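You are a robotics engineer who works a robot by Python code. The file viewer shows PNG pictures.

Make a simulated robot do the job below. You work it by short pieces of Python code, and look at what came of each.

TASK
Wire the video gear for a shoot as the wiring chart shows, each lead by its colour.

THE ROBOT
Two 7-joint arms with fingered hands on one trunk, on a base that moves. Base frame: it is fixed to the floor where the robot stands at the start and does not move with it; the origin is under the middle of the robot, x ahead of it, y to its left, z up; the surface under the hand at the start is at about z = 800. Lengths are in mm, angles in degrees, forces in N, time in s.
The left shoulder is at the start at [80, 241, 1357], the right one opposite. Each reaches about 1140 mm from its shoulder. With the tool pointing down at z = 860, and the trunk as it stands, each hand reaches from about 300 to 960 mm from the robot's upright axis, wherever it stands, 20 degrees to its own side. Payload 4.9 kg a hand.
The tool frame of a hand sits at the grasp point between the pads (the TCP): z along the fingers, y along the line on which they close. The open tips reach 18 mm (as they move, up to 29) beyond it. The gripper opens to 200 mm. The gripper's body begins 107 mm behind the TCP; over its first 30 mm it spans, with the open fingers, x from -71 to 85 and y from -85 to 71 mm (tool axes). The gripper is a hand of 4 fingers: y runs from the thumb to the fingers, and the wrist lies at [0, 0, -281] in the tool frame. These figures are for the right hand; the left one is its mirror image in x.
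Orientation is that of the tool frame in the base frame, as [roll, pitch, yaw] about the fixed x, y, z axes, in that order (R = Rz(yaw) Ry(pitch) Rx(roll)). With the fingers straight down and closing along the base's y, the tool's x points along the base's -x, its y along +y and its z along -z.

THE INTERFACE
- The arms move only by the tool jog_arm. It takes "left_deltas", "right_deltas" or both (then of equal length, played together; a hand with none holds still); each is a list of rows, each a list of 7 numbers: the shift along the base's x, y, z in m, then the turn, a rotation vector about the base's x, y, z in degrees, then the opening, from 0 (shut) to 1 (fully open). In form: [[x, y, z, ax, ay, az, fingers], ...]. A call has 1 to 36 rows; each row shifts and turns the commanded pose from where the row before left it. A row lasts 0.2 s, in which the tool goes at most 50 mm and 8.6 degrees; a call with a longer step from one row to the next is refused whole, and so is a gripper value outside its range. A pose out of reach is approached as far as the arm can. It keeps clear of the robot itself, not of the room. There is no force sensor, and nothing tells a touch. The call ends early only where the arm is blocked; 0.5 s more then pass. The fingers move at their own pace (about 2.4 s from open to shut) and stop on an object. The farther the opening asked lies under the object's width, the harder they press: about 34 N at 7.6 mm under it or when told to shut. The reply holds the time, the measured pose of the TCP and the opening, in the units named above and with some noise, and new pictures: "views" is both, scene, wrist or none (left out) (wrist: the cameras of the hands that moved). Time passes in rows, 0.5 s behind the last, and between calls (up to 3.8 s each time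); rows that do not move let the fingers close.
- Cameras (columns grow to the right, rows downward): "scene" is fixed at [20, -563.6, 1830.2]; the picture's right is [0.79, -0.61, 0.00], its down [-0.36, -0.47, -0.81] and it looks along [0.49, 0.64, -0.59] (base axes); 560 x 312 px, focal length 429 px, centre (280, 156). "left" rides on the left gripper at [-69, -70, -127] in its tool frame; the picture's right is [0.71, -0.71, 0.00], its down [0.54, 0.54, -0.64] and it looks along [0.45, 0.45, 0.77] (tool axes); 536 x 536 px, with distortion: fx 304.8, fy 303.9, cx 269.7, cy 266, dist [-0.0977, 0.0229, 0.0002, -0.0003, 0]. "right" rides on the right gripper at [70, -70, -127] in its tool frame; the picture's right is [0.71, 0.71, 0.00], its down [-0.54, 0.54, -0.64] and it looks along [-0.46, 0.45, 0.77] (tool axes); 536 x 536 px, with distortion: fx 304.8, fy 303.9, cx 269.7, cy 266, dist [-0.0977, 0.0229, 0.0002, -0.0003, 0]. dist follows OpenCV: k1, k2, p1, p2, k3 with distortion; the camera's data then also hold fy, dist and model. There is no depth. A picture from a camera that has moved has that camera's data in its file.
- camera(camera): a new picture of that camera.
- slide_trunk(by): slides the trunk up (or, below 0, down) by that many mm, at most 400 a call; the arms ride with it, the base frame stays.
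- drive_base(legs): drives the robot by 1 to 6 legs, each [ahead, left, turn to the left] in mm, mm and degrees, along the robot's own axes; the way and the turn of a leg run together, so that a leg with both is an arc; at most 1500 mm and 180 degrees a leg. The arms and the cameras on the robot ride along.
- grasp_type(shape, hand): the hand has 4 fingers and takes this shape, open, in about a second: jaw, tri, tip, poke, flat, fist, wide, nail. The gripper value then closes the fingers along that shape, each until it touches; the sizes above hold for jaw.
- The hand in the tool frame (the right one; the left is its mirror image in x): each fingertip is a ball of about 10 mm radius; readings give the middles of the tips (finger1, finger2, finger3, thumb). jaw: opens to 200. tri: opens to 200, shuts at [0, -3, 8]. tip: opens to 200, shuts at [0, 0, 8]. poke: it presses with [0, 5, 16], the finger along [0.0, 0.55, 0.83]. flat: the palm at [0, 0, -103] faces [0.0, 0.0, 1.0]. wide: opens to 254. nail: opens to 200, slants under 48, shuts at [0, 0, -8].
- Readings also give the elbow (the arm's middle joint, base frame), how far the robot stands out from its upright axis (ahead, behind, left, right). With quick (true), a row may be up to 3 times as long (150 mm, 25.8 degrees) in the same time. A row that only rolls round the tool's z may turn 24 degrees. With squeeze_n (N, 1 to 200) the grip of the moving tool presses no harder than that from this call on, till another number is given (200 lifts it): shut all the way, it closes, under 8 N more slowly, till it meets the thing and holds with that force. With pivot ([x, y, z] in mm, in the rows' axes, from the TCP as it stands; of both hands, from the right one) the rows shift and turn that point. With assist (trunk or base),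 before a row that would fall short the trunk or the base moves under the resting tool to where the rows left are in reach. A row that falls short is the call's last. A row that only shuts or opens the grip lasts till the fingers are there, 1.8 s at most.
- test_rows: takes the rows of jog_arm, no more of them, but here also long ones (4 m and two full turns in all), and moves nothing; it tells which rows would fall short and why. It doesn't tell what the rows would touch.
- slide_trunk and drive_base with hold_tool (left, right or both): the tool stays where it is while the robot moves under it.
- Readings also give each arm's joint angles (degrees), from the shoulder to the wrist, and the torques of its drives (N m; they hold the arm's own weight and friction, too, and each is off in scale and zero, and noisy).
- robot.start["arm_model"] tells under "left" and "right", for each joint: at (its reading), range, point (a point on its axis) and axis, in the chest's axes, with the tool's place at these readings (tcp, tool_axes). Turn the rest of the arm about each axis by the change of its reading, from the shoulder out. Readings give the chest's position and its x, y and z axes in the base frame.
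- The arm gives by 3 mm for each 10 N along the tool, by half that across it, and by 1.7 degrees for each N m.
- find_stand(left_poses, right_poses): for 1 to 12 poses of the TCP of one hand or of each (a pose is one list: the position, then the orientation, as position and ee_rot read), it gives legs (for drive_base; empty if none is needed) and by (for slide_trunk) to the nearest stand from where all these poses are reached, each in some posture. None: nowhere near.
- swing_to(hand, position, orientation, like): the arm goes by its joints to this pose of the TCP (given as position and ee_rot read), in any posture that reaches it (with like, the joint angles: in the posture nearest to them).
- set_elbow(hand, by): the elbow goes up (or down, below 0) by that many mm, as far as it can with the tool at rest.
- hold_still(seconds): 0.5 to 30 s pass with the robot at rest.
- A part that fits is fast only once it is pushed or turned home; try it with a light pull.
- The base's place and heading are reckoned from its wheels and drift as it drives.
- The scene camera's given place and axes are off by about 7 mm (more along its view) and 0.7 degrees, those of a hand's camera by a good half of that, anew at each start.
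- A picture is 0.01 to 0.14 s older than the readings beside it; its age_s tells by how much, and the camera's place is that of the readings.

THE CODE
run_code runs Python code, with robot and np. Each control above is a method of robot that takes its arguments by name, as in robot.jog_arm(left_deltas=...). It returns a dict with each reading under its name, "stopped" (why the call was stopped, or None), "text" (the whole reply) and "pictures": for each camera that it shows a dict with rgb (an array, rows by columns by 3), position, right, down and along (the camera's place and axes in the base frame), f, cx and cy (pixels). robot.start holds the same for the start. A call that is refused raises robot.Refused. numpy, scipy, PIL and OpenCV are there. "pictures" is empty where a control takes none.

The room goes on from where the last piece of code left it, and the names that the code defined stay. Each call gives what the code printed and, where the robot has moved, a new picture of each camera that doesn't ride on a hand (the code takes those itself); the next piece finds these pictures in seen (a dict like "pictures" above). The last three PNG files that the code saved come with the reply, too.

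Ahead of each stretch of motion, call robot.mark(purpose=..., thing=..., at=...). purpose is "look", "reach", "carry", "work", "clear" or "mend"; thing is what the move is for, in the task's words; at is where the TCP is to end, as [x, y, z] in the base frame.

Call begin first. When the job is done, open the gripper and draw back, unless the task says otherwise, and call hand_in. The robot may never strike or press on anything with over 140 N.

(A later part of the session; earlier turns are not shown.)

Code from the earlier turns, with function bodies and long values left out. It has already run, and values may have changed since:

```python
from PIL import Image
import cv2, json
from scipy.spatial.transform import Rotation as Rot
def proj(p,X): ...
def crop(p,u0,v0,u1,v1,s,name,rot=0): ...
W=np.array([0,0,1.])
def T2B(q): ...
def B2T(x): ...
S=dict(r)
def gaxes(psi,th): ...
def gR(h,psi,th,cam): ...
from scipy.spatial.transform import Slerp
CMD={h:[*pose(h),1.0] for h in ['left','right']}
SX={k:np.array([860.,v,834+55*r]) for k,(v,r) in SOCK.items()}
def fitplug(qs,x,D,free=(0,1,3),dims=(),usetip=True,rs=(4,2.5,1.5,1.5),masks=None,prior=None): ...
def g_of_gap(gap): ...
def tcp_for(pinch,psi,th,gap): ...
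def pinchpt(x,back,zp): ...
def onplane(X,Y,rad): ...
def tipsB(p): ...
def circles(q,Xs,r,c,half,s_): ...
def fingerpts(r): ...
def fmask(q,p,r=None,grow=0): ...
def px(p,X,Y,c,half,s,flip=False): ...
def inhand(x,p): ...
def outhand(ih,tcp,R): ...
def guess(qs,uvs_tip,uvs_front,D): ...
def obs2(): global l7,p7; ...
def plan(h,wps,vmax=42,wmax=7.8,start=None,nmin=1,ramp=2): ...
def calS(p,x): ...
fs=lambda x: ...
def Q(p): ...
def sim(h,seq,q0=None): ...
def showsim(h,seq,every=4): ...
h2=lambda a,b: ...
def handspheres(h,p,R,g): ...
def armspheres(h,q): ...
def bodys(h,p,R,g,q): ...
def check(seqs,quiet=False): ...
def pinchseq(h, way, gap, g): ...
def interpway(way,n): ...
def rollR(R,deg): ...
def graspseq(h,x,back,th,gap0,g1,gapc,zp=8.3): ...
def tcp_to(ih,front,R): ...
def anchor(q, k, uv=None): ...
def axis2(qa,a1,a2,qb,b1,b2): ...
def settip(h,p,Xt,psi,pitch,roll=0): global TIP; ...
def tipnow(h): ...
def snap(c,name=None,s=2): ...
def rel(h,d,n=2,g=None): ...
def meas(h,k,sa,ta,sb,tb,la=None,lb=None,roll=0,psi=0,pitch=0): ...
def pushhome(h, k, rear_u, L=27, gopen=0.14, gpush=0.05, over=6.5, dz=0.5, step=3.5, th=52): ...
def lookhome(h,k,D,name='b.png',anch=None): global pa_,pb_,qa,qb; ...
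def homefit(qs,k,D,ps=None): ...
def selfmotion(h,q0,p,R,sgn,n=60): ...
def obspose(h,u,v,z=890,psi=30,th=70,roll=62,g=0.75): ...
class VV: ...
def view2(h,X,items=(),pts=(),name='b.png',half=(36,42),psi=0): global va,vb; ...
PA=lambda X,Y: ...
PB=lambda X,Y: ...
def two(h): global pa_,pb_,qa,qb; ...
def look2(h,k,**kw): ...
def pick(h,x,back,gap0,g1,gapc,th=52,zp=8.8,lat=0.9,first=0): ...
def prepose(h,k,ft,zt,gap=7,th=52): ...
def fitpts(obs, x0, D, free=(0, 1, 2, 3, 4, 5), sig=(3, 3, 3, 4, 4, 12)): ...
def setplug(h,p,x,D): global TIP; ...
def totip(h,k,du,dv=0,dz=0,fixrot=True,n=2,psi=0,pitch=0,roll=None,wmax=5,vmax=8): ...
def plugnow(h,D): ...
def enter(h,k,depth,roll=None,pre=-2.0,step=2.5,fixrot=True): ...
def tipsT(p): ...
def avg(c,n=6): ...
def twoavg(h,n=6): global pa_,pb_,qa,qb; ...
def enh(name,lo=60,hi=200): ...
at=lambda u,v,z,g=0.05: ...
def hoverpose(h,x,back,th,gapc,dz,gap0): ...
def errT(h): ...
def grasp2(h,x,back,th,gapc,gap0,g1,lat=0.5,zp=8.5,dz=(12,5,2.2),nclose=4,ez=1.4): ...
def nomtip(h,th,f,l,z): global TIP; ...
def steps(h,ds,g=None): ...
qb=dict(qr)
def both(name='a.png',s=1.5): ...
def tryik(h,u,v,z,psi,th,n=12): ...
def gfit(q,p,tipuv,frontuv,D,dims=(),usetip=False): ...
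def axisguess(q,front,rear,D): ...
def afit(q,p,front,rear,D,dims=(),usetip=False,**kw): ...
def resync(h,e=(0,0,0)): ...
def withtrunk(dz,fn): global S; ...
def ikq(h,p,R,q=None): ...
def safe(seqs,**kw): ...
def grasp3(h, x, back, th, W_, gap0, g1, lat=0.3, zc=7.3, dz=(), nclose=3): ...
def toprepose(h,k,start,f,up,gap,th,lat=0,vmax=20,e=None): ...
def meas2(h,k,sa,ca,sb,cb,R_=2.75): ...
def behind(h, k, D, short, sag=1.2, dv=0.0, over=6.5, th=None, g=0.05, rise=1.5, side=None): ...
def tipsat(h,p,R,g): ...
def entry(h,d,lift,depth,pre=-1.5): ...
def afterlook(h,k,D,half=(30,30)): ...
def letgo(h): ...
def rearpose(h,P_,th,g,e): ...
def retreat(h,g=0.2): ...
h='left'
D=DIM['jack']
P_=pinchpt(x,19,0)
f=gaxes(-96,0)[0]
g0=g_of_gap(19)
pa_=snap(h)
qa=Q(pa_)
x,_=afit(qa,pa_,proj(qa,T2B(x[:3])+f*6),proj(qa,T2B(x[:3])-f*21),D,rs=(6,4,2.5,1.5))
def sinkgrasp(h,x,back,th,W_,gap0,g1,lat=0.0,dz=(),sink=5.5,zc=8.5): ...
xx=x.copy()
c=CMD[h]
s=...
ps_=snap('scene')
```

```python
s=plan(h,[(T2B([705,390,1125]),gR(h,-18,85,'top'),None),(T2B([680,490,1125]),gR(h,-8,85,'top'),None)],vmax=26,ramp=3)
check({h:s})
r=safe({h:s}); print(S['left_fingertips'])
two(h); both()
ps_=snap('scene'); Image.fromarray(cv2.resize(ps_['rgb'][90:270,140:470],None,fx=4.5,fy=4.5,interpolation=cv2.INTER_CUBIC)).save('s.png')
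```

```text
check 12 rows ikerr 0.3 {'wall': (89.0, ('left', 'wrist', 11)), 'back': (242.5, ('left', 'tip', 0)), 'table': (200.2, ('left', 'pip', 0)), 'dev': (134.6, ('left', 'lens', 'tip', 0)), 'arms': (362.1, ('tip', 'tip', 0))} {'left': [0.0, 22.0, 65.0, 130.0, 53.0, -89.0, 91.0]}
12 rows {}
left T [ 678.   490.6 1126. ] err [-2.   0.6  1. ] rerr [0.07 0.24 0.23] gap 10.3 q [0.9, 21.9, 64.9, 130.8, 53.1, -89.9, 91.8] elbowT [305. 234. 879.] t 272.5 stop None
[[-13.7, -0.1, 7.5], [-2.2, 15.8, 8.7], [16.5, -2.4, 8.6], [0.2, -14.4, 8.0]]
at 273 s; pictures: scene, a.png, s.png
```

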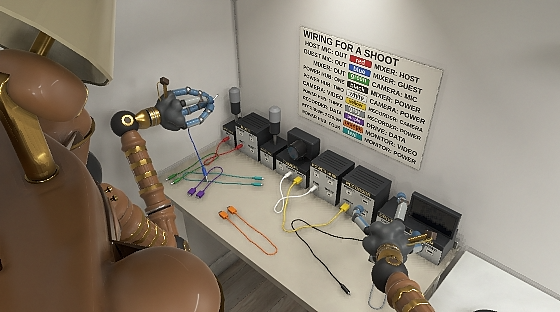

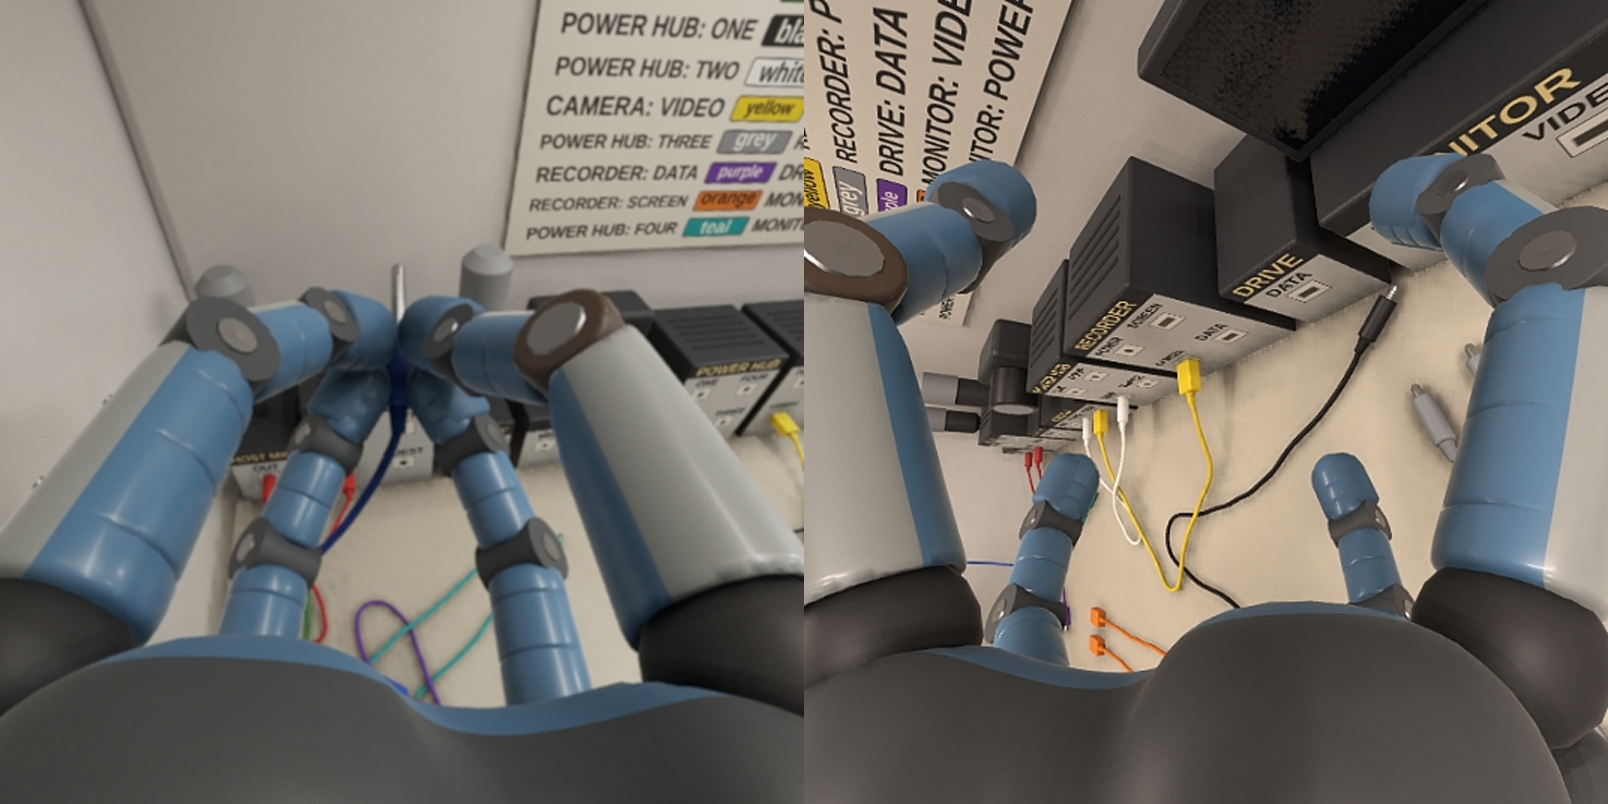

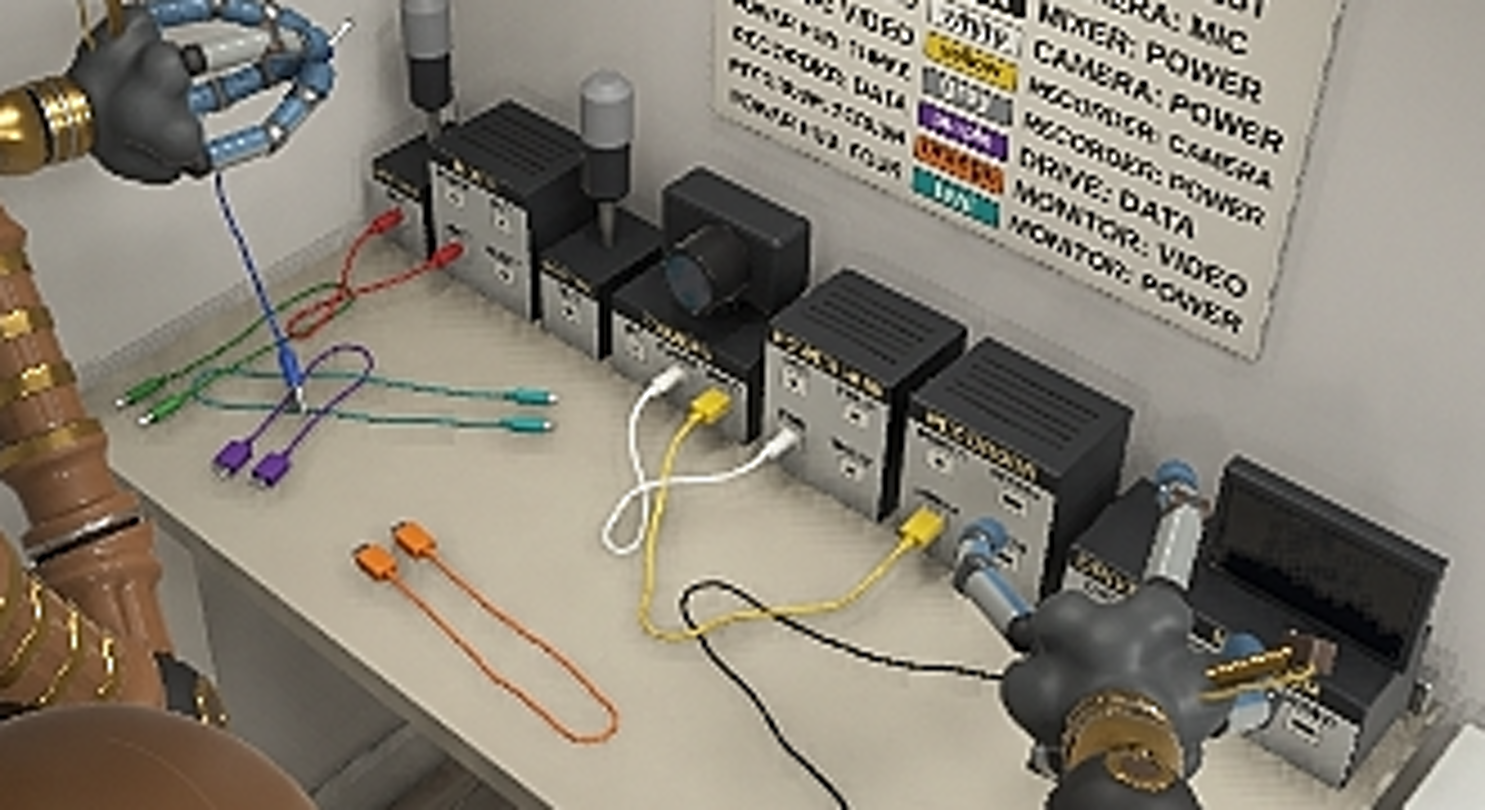

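```python
k='guest'
e=(T2B(SX[k]+[-12-48,0,9]-np.array([-1,0.5,1])),gR(h,0,43,'top'),None)
s1=plan(h,[(T2B([720,488,1150]),gR(h,-3,85,'top'),None),(T2B([858,482,1152]),gR(h,0,85,'top'),None)],vmax=30,ramp=6)
s2=plan(h,[(T2B([852,482,1118]),None,None),(T2B([790,478,1050]),gR(h,0,76,'top'),None),(T2B([735,440,950]),gR(h,0,56,'top'),None),(T2B([745,400,880]),gR(h,0,46,'top'),None),(e[0]+T2B([-16,2,4]),gR(h,0,43,'top'),None),e],vmax=27,ramp=3,start=s1[-1])
sl=s1+s2
rp=obspose('right',778,220,915)
sr=[tuple(CMD['right'])]*(len(sl)-18)+plan('right',[(T2B([775,170,950]),None,None),rp],vmax=28,ramp=3)
print(len(sl),len(sr),tipsat('right',*rp))
r=safe({'left':sl,'right':sr}); print(S['left_fingertips'])
two(h); print(tipsT(pa_).round(1).tolist()); both()
view2(h,T2B(SX[k]+[-28,0,0]),half=(42,42),name='b.png')
```

```text
29 29 [[818. 149. 889.]
 [748. 231. 836.]
 [751. 298. 936.]
 [821. 216. 989.]]
29 rows {}
left T [794.8 383.4 849.2] err [-0.8 -0.7  1. ] rerr [-0.    0.22 -0.22] gap 10.3 q [-16.5, 19.6, 53.5, 111.4, 5.1, -85.1, 105.1] elbowT [289. 175. 874.] t 280.1 stop None
right T [778.7 219.3 915.8] err [ 0.7 -0.7  0.8] rerr [ 0.06 -0.01 -0.24] gap 145.6 q [3.0, 68.1, -102.1, 89.8, -6.0, -50.4, -74.5] elbowT [ 447. -301. 1112.] t 280.1 stop None
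[[-14.7, 0.3, 7.5], [-0.8, 16.1, 9.5], [15.1, -1.1, 8.6], [0.2, -14.4, 8.0]]
[[807.4, 394.0, 850.6], [793.3, 395.4, 834.9], [793.3, 372.0, 836.2], [807.5, 373.0, 850.1]]
at 280 s; pictures: scene, a.png, b.png
```

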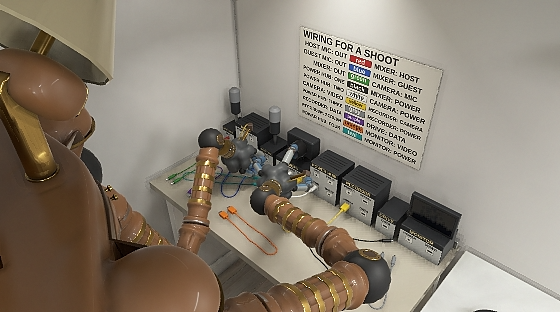

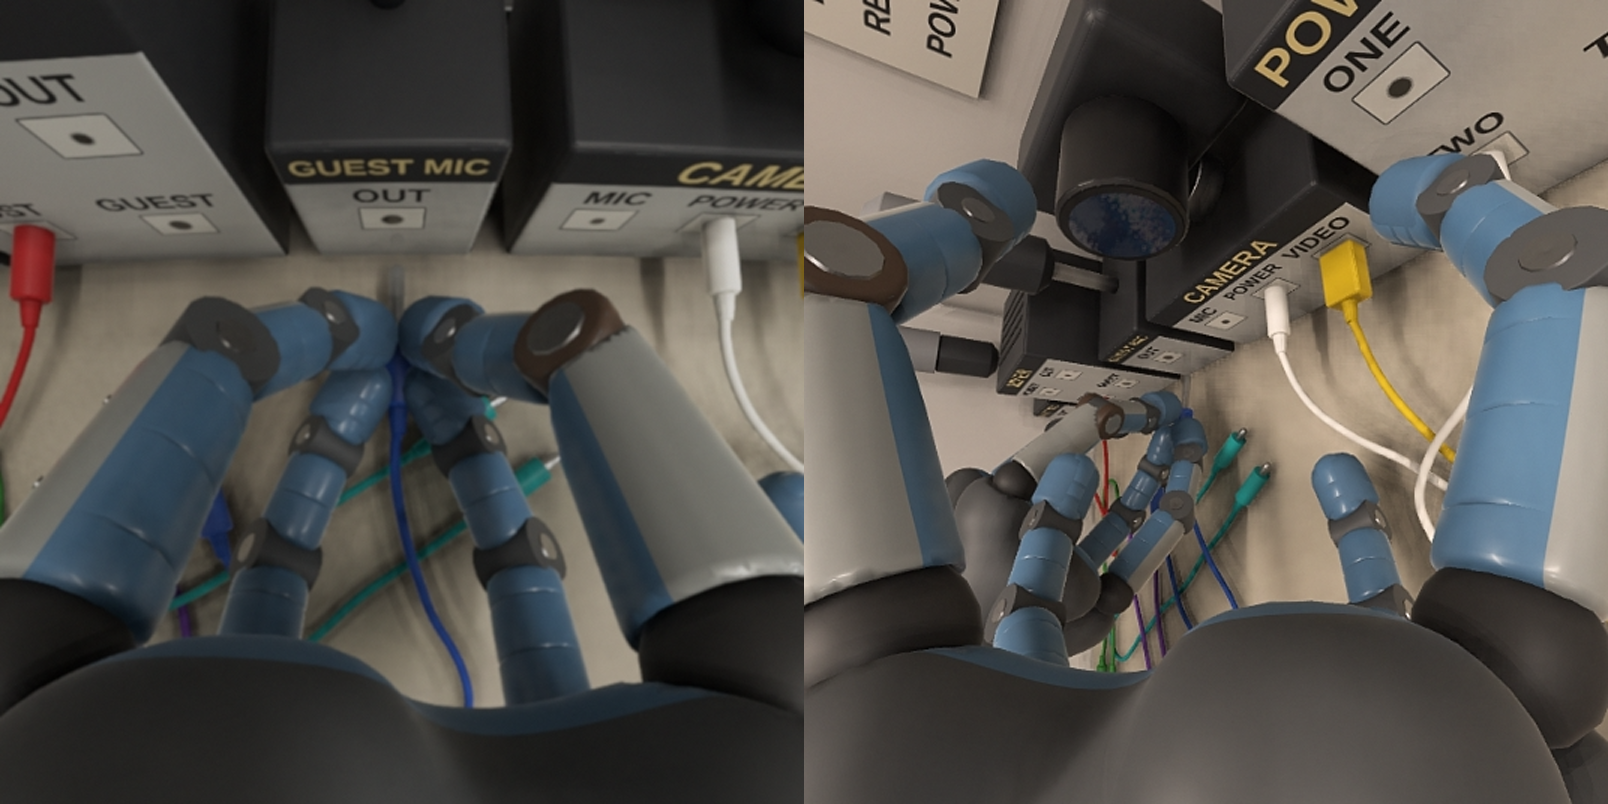

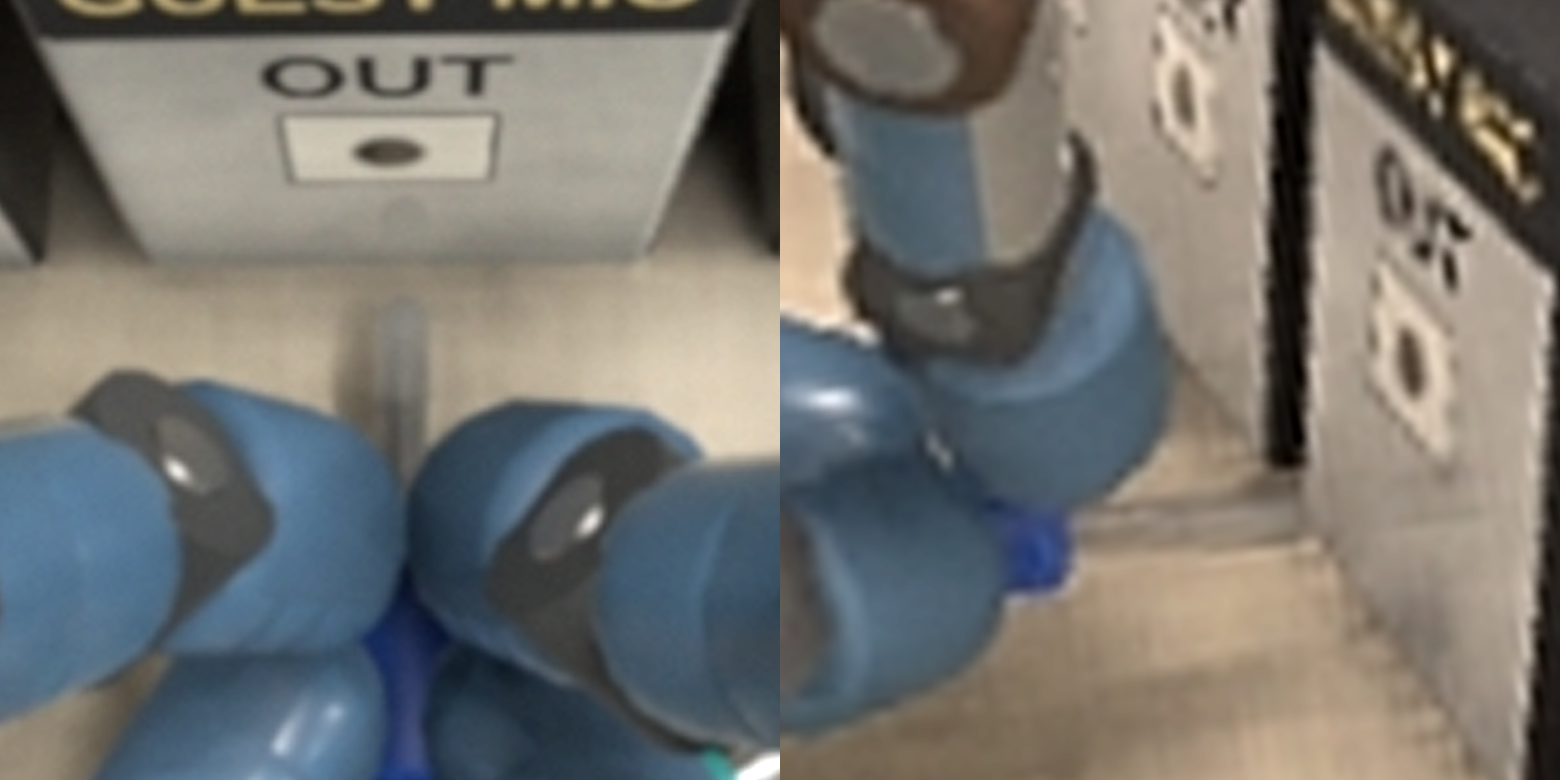

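```python
d=meas(h,k,(388,150),(401,297),(1412,365),(1306,515),la=((401,310),(404,740)),lb=((1075,529),(1290,515)))
s=totip(h,k,-4,n=4,pitch=0,wmax=4)
robot.mark(purpose='carry',thing='blue lead plug to GUEST MIC: OUT',at=s[-1][0].tolist())
r=safe({h:s}); print(S['left_fingertips'])
two(h); view2(h,T2B(SX[k]+[-20,0,0]),half=(30,30),name='b.png')
```

```text
anchor guest [0.41 0.19] 1.0
anchor guest [-1.01 -0.18] 1.0
tip-socket [-12.18  -1.14 -16.11] [array([-0.1,  0.5]), array([-0.1, -0.2])] heading,pitch 0.3 -6.0
4 rows {}
left T [801.6 385.1 860.7] err [ 0.2 -0.5  1.5] rerr [-0.04  0.46  0.31] gap 10.2 q [-17.6, 17.2, 54.6, 112.7, 9.4, -79.7, 105.4] elbowT [270. 182. 867.] t 281.3 stop None
[[-14.7, 0.3, 7.5], [-1.0, 15.5, 8.3], [15.1, -1.1, 8.6], [0.2, -14.4, 8.0]]
at 281 s; pictures: scene, b.png
```

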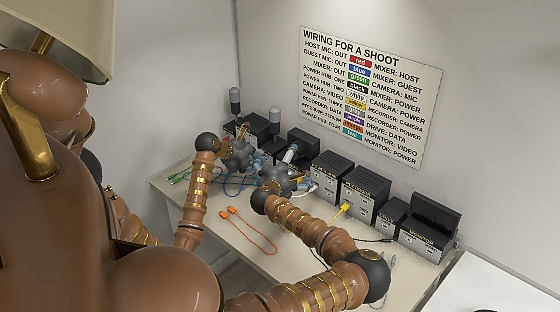

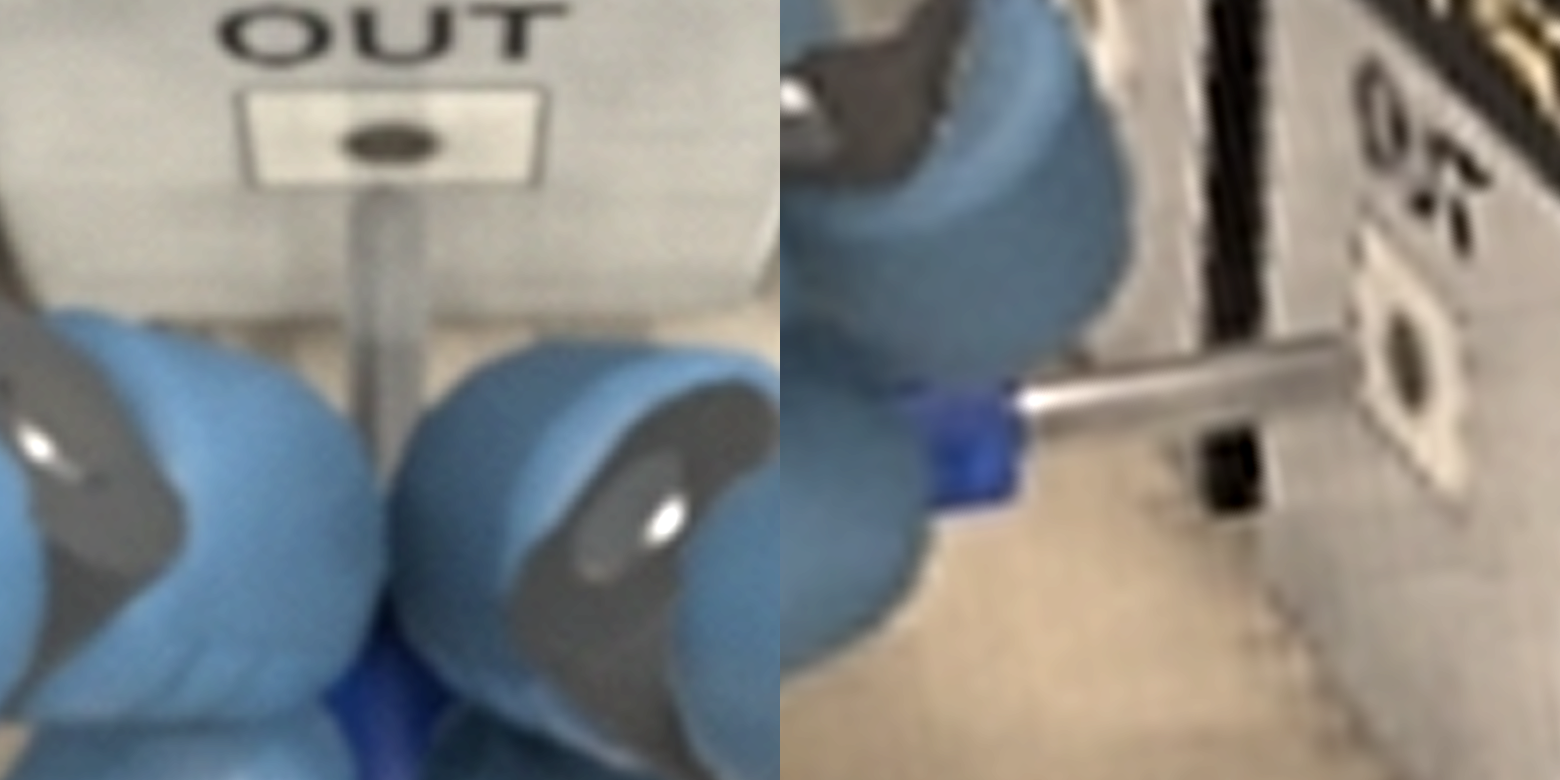

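```python
d=meas(h,k,(393,143),(391,188),(1409,361),(1357,372))
s=steps(h,[(2,-d[1],-d[2]),(4.5,-d[1],-d[2])]+[(4.5+3.5*i,-d[1]+0.1*i,-d[2]) for i in range(1,6)])
robot.mark(purpose='work',thing='blue lead plug into GUEST MIC: OUT',at=s[-1][0].tolist())
r=safe({h:s}); afterlook(h,k,D,half=(36,36))
```

```text
anchor guest [-0.39  1.59] 1.0
anchor guest [-0.61 -0.27] 1.0
tip-socket [-4.06  0.19 -0.26] [array([-0. ,  0.4]), array([-0.1, -0.2])] heading,pitch 0 0
7 rows {'dev': (7.8, ('left', 'guest', 'tip', 6))}
left T [821.1 386.1 860. ] err [-2.3  0.2  0.5] rerr [0.09 0.48 0.16] gap 10.4 q [-16.1, 20.0, 53.8, 109.5, 8.1, -78.7, 103.7] elbowT [292. 178. 876.] t 283.4 stop None
[[-14.7, 0.3, 7.5], [-1.0, 15.5, 8.3], [15.3, -0.7, 8.1], [0.2, -14.4, 8.0]]
[[833.5, 396.6, 862.7], [820.6, 397.8, 846.8], [820.3, 374.8, 846.9], [833.7, 375.7, 862.2]]
at 283 s; pictures: scene, b.png
```

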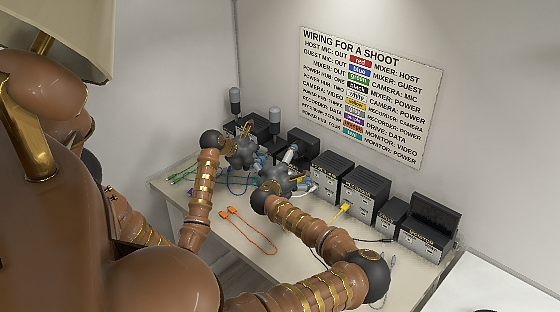

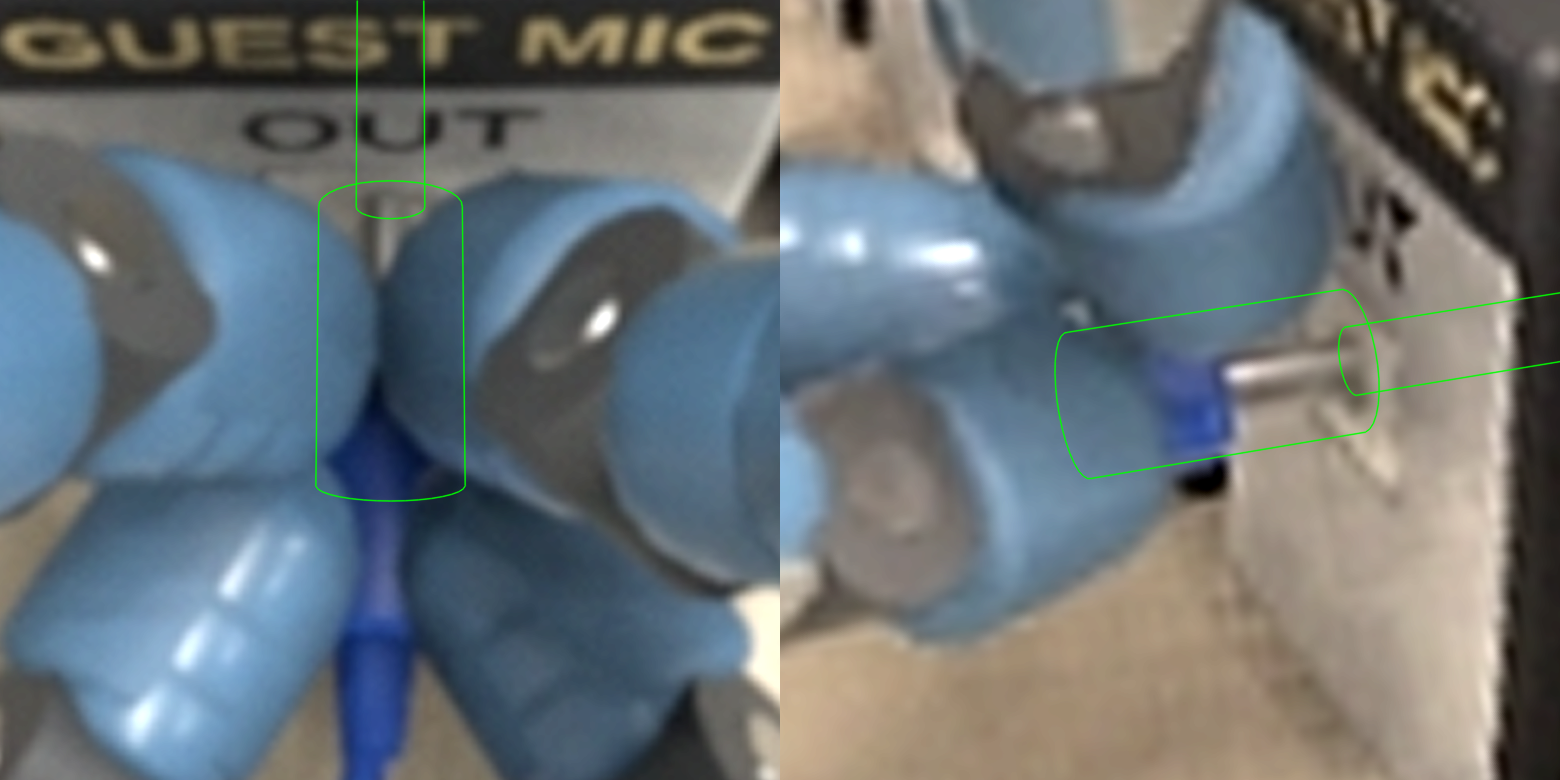

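```python
def letgo2(h,k,D,short,e0=None,th=56,zc=0.5):
    sg=1 if h=='right' else -1
    e=errT(h); lag=max(-e[0]-0.8,0)
    e0=np.array([-0.5,0.3,0.8]) if e0 is None else e0
    ut=SX[k][0]-short-D['L']; th0=np.degrees(np.arccos(-CMD[h][1][2,2]))
    s=steps(h,[(-lag-0.5,0.4*lag*sg,1.5),(-lag-3,0.4*lag*sg,4.5)])
    return s+[rearpose(h,[ut-5,SX[k][1],SX[k][2]+9],(th0+th)/2,0.11,e0),rearpose(h,[ut-14,SX[k][1],SX[k][2]+4],th,0.11,e0),rearpose(h,[ut-15,SX[k][1],SX[k][2]+zc],th,0.11,e0)]
r=safe({h:letgo2(h,k,D,14)},squeeze_n=2)
two(h); view2(h,T2B(SX[k]+[-22,0,0]),items=[(np.r_[SX[k],0,0,0],D)],half=(36,36),name='a.png')
xs,_,e=fitplug([qa,qb],np.r_[SX[k]+[-14,0,-0.5],0,0,0],D,free=(0,1,2,3,4),usetip=False,masks=[fmask(qa,pa_),fmask(qb,pa_)]); print((xs-np.r_[SX[k],0,0,0]).round(1),e)
```

```text
5 rows {'arms': (22.9, ('prox', 'tip', 4))}
left T [800.8 384.1 857.7] err [-0.  -0.3  1. ] rerr [-0.1  0.2  0. ] gap 21.9 q [-20.5, 11.2, 56.0, 113.4, 16.1, -69.4, 106.9] elbowT [235. 196. 850.] t 285.0 stop None
[-15.7  -1.6   0.2  -2.1   5.7   0. ] 0.24311620265611011
at 285 s; pictures: scene, a.png
```

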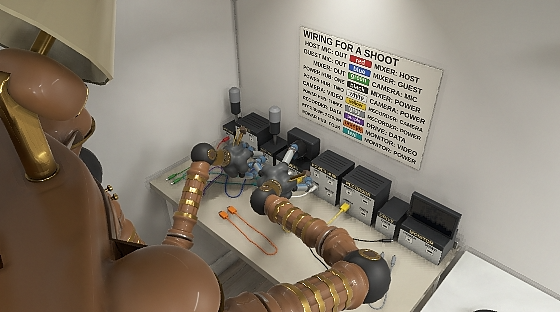

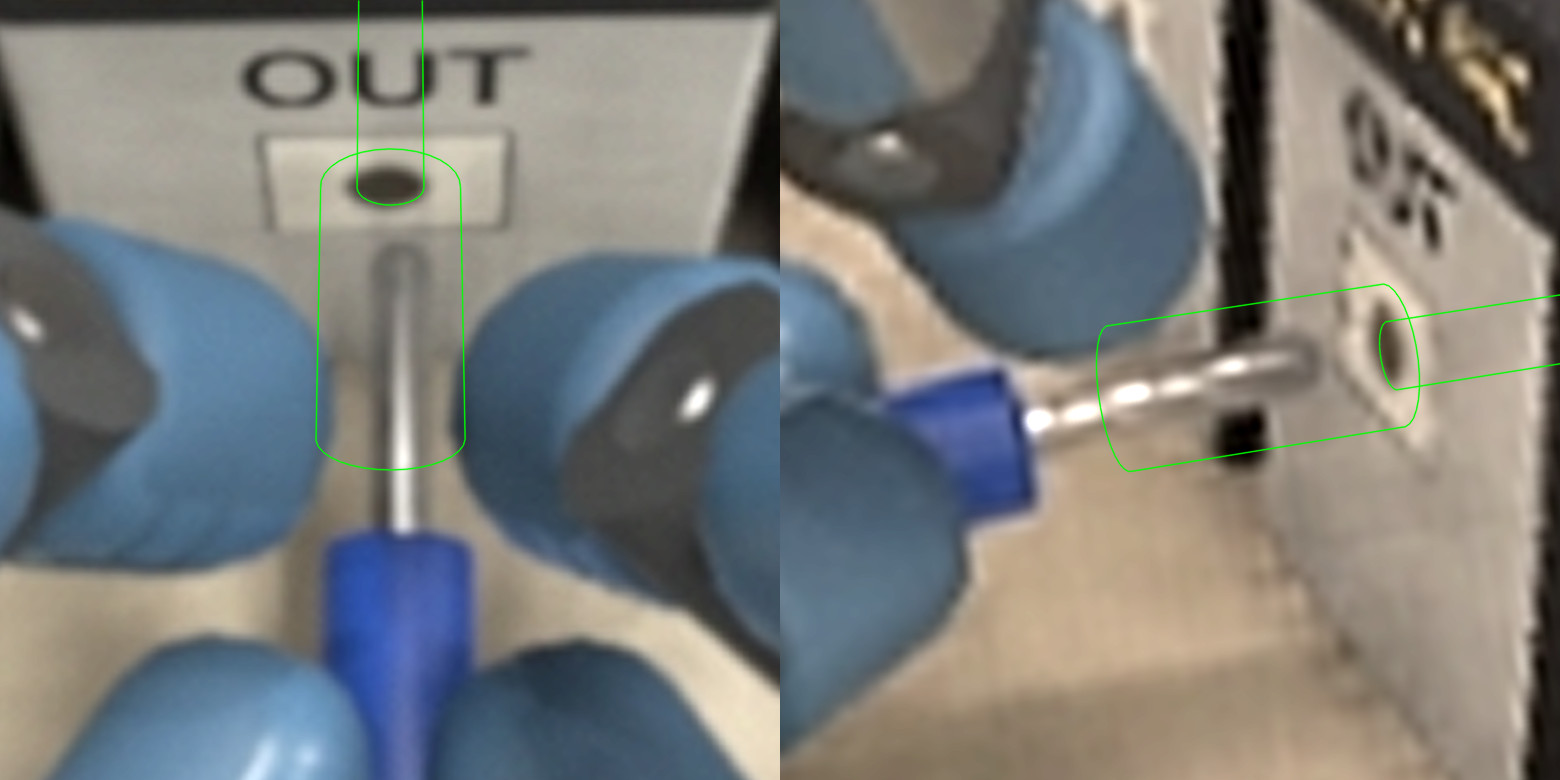

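```python
d=meas(h,k,(386,186),(402,243),(1388,353),(1318,358),la=((402,260),(400,530)),lb=((1040,420),(1300,362)))
s=steps(h,[(2.5,-d[1]*.7,-d[2]*.7),(5,-d[1],-d[2]),(7.5,-d[1],-d[2])]+[(7.5+3.5*i,-d[1]+0.1*i,-d[2]+0.3*i) for i in range(1,6)])
robot.mark(purpose='work',thing='blue lead plug into GUEST MIC: OUT',at=s[-1][0].tolist())
r=safe({h:s}); afterlook(h,k,D,half=(36,36))
```

```text
anchor guest [0.63 0.17] 1.0
anchor guest [ 0.22 -0.27] 1.0
tip-socket [-7.51 -1.54  1.55] [array([-0. ,  0.3]), array([-0.1, -0.1])] heading,pitch -0.6 4.4
8 rows {'dev': (3.3, ('left', 'guest', 'tip', 7)), 'arms': (24.4, ('prox', 'tip', 0))}
left T [816.8 387.5 856. ] err [-9.   1.1 -0.7] rerr [-0.18  1.08 -0.28] gap 20.9 q [-18.4, 15.0, 55.4, 110.3, 14.6, -70.5, 104.3] elbowT [255. 188. 861.] t 287.1 stop None
[[-20.5, 0.0, 9.4], [3.2, 19.4, 7.6], [21.1, 2.6, 8.8], [-0.2, -20.1, 7.8]]
[[832.9, 402.0, 862.4], [813.9, 398.9, 838.5], [814.3, 374.4, 837.3], [831.3, 373.4, 863.3]]
at 287 s; pictures: scene, b.png
```

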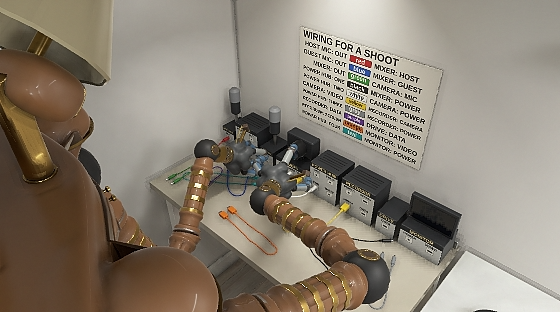

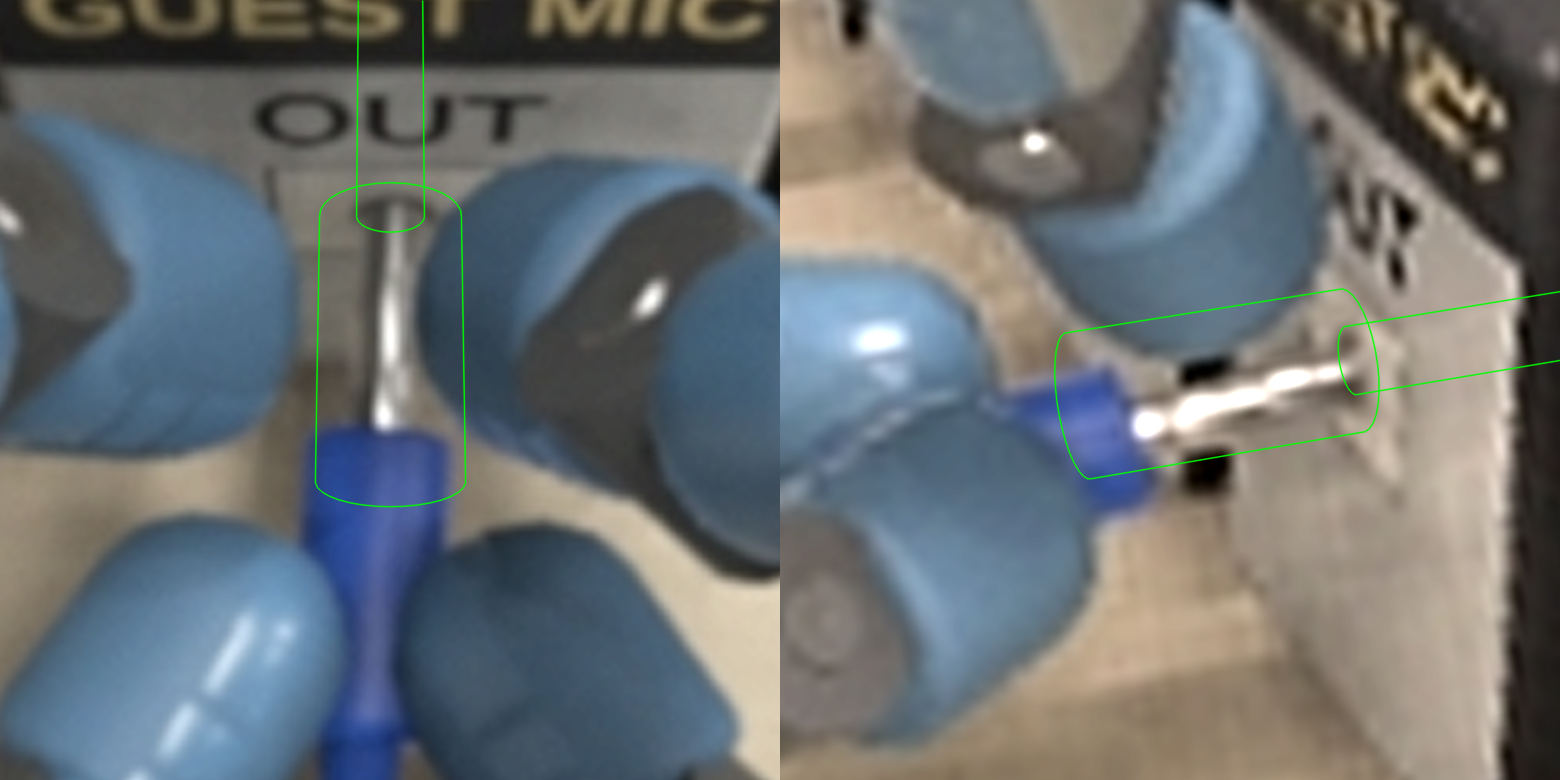

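```python
s=steps(h,[(-4,-0.7,0.8),(-7,-1.6,2.0),(-5,-1.8,2.4),(-2,-1.8,2.4),(1,-1.8,2.2),(2.5,-1.8,2.1)])
r=safe({h:s}); afterlook(h,k,D,half=(36,36))
```

```text
6 rows {'dev': (0.8, ('left', 'guest', 'tip', 5))}
left T [824.1 386.3 859.3] err [-4.2  1.7  0.5] rerr [-0.21  0.63 -0.06] gap 20.5 q [-18.3, 15.6, 55.1, 109.9, 14.2, -70.0, 104.3] elbowT [263. 188. 862.] t 288.8 stop None
[[-20.5, 0.0, 9.4], [1.3, 18.3, 7.6], [18.3, -0.8, 6.2], [-0.2, -20.1, 7.8]]
[[840.1, 400.8, 865.8], [822.5, 398.2, 843.5], [822.1, 372.7, 845.6], [838.6, 372.2, 866.7]]
at 289 s; pictures: scene, b.png
```

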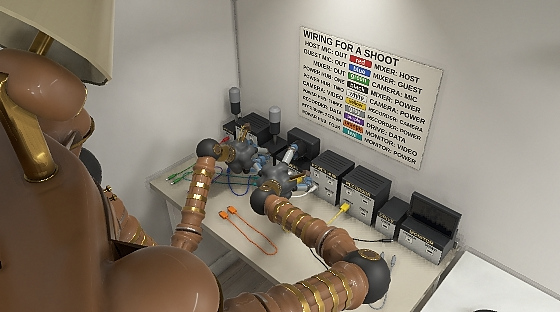

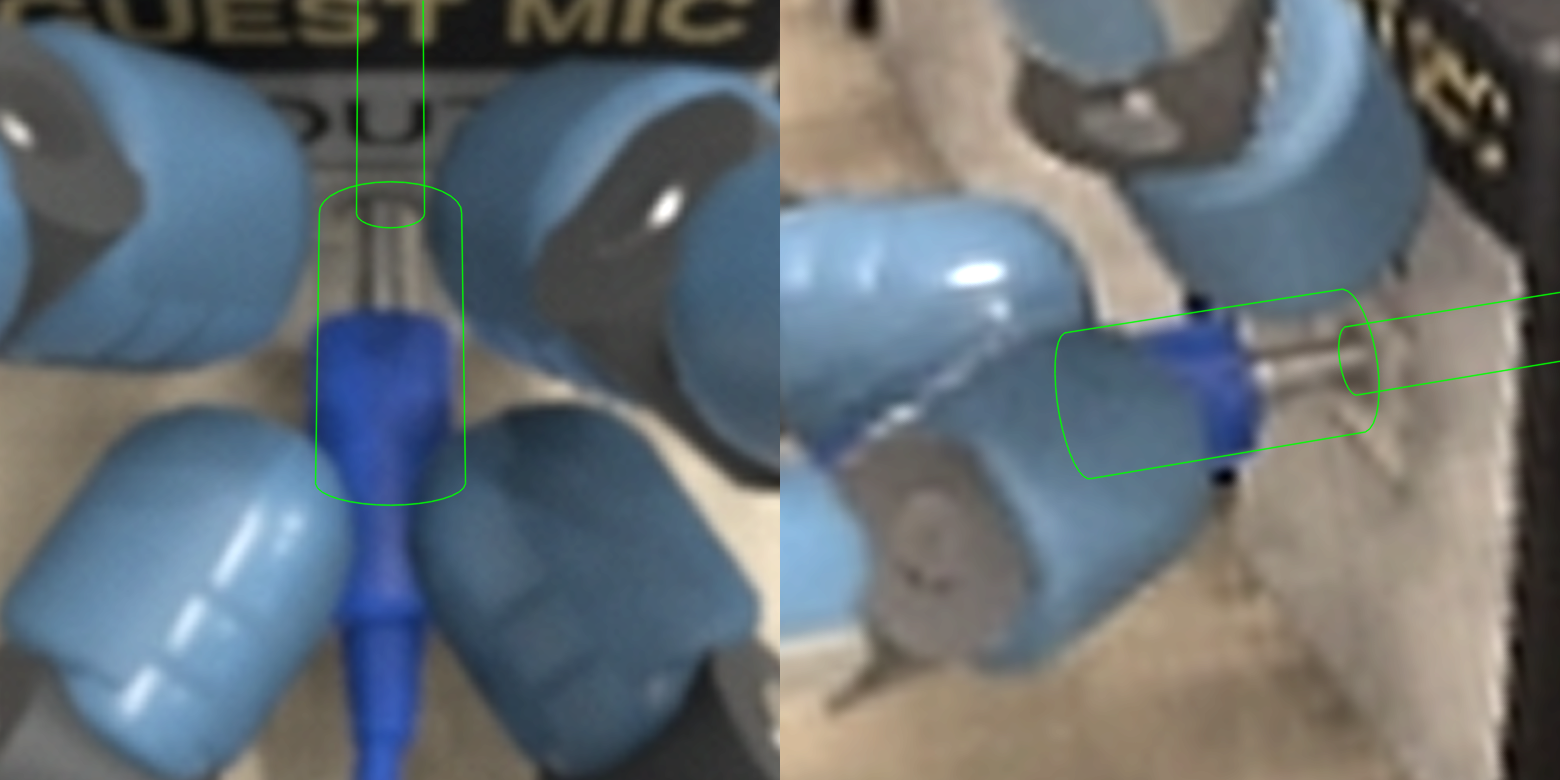

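```python
e0=np.array([-0.3,0.3,0.8]); ut=SX[k][0]-12-D['L']
s=steps(h,[(-3.5,0.8,0.5)])+steps(h,[(-4,1.0,1.5)],g=0.17)+[rearpose(h,[ut-4,SX[k][1],841],56,0.17,e0),rearpose(h,[ut-16,SX[k][1],838.5],56,0.17,e0)]
r=safe({h:s}); afterlook(h,k,D,half=(36,36))
```

```text
4 rows {'dev': (2.4, ('left', 'guest', 'tip', 1)), 'arms': (22.7, ('prox', 'tip', 3))}
left T [803.3 384.2 859.3] err [-0.6 -0.2  1.3] rerr [-0.18  0.06 -0.01] gap 33.6 q [-20.0, 11.7, 55.6, 113.1, 16.0, -69.5, 106.6] elbowT [235. 198. 855.] t 290.1 stop None
[[-26.8, -0.5, 8.8], [7.9, 22.0, 4.9], [19.4, 8.3, 3.0], [-0.5, -25.4, 7.0]]
[[821.4, 402.8, 870.3], [795.5, 394.1, 839.0], [794.8, 376.3, 841.4], [819.4, 366.6, 870.6]]
at 290 s; pictures: scene, b.png
```

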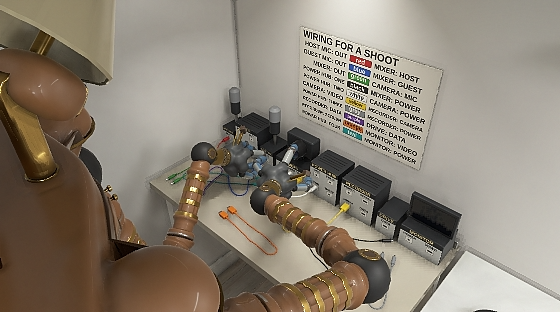

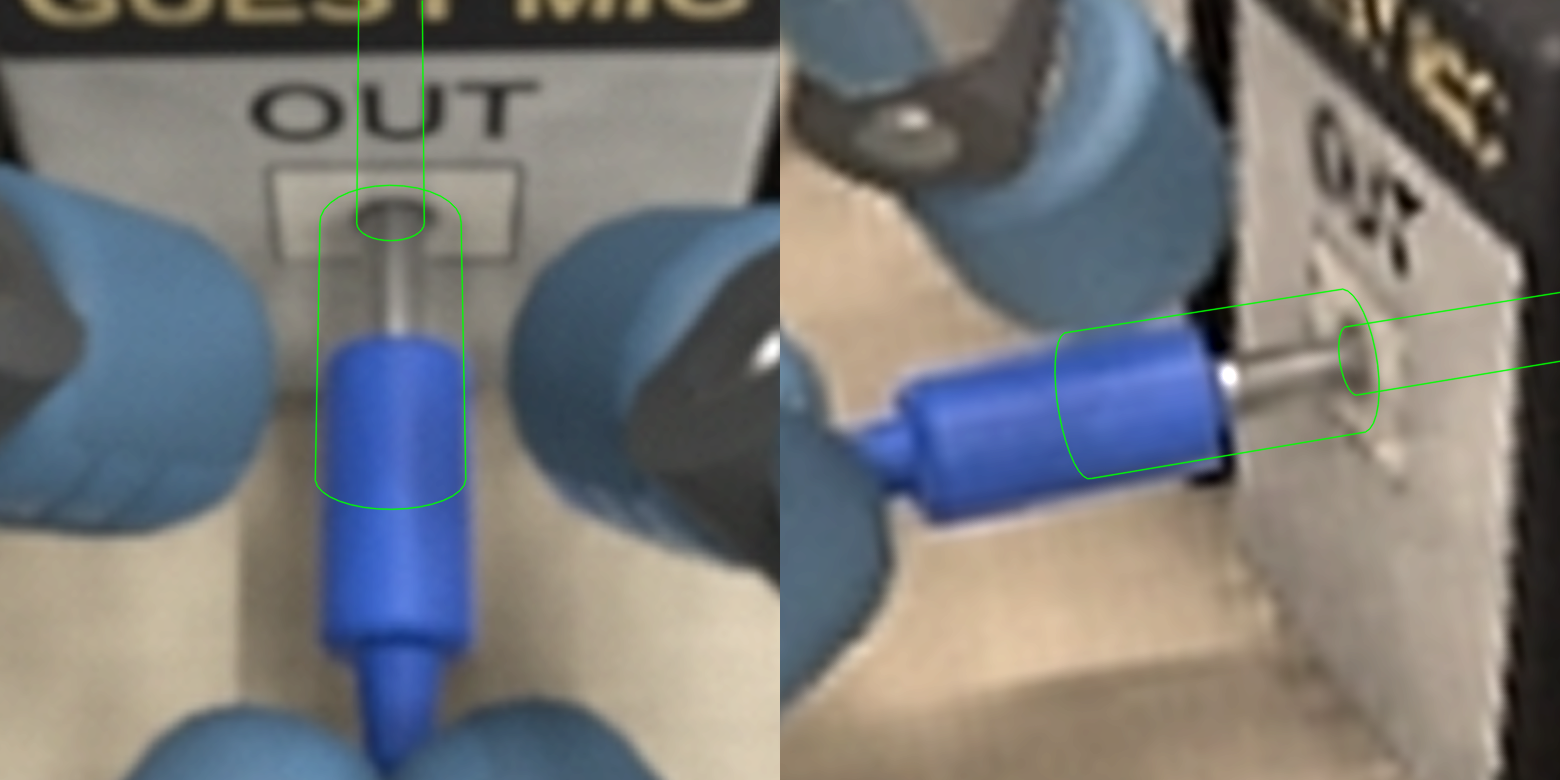

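```python
both(); print(S['text'][:700])
crop(pa_,150,230,390,470,4,'b.png')
```

```text
time_s: 290.1
left_position: [726.2, 515.3, 859.3]
left_ee_rot: [-133.6, 35.7, -109.4]
left_finger_gap: 33.6
left_shape: jaw
left_fingertips: [[-26.8, -0.5, 8.8], [7.9, 22.0, 4.9], [19.4, 8.3, 3.0], [-0.5, -25.4, 7.0]]
left_joint angles: [-20.0, 11.7, 55.6, 113.1, 16.0, -69.5, 106.6]
left_joint torques: [1.76, 20.78, -1.34, 8.51, 0.44, 1.13, 0.04]
left_elbow: [197.8, 234.6, 855.1]
right_position: [730.5, 350.2, 916.5]
right_ee_rot: [-110.7, 15.9, -56.4]
right_finger_gap: 145.6
right_shape: jaw
right_fingertips: [[85.0, 0.3, 8.7], [0.0, 83.8, 7.9], [-84.2, 0.5, 7.4], [-1.2, -85.5, 7.1]]
right_joint angles: [3.0, 68.1, -102.1, 89.7, -6.0, -50.4, -74.5]
right_joint torques: [4.85, 34.8, 16.58,
at 290 s; pictures: a.png, b.png
```

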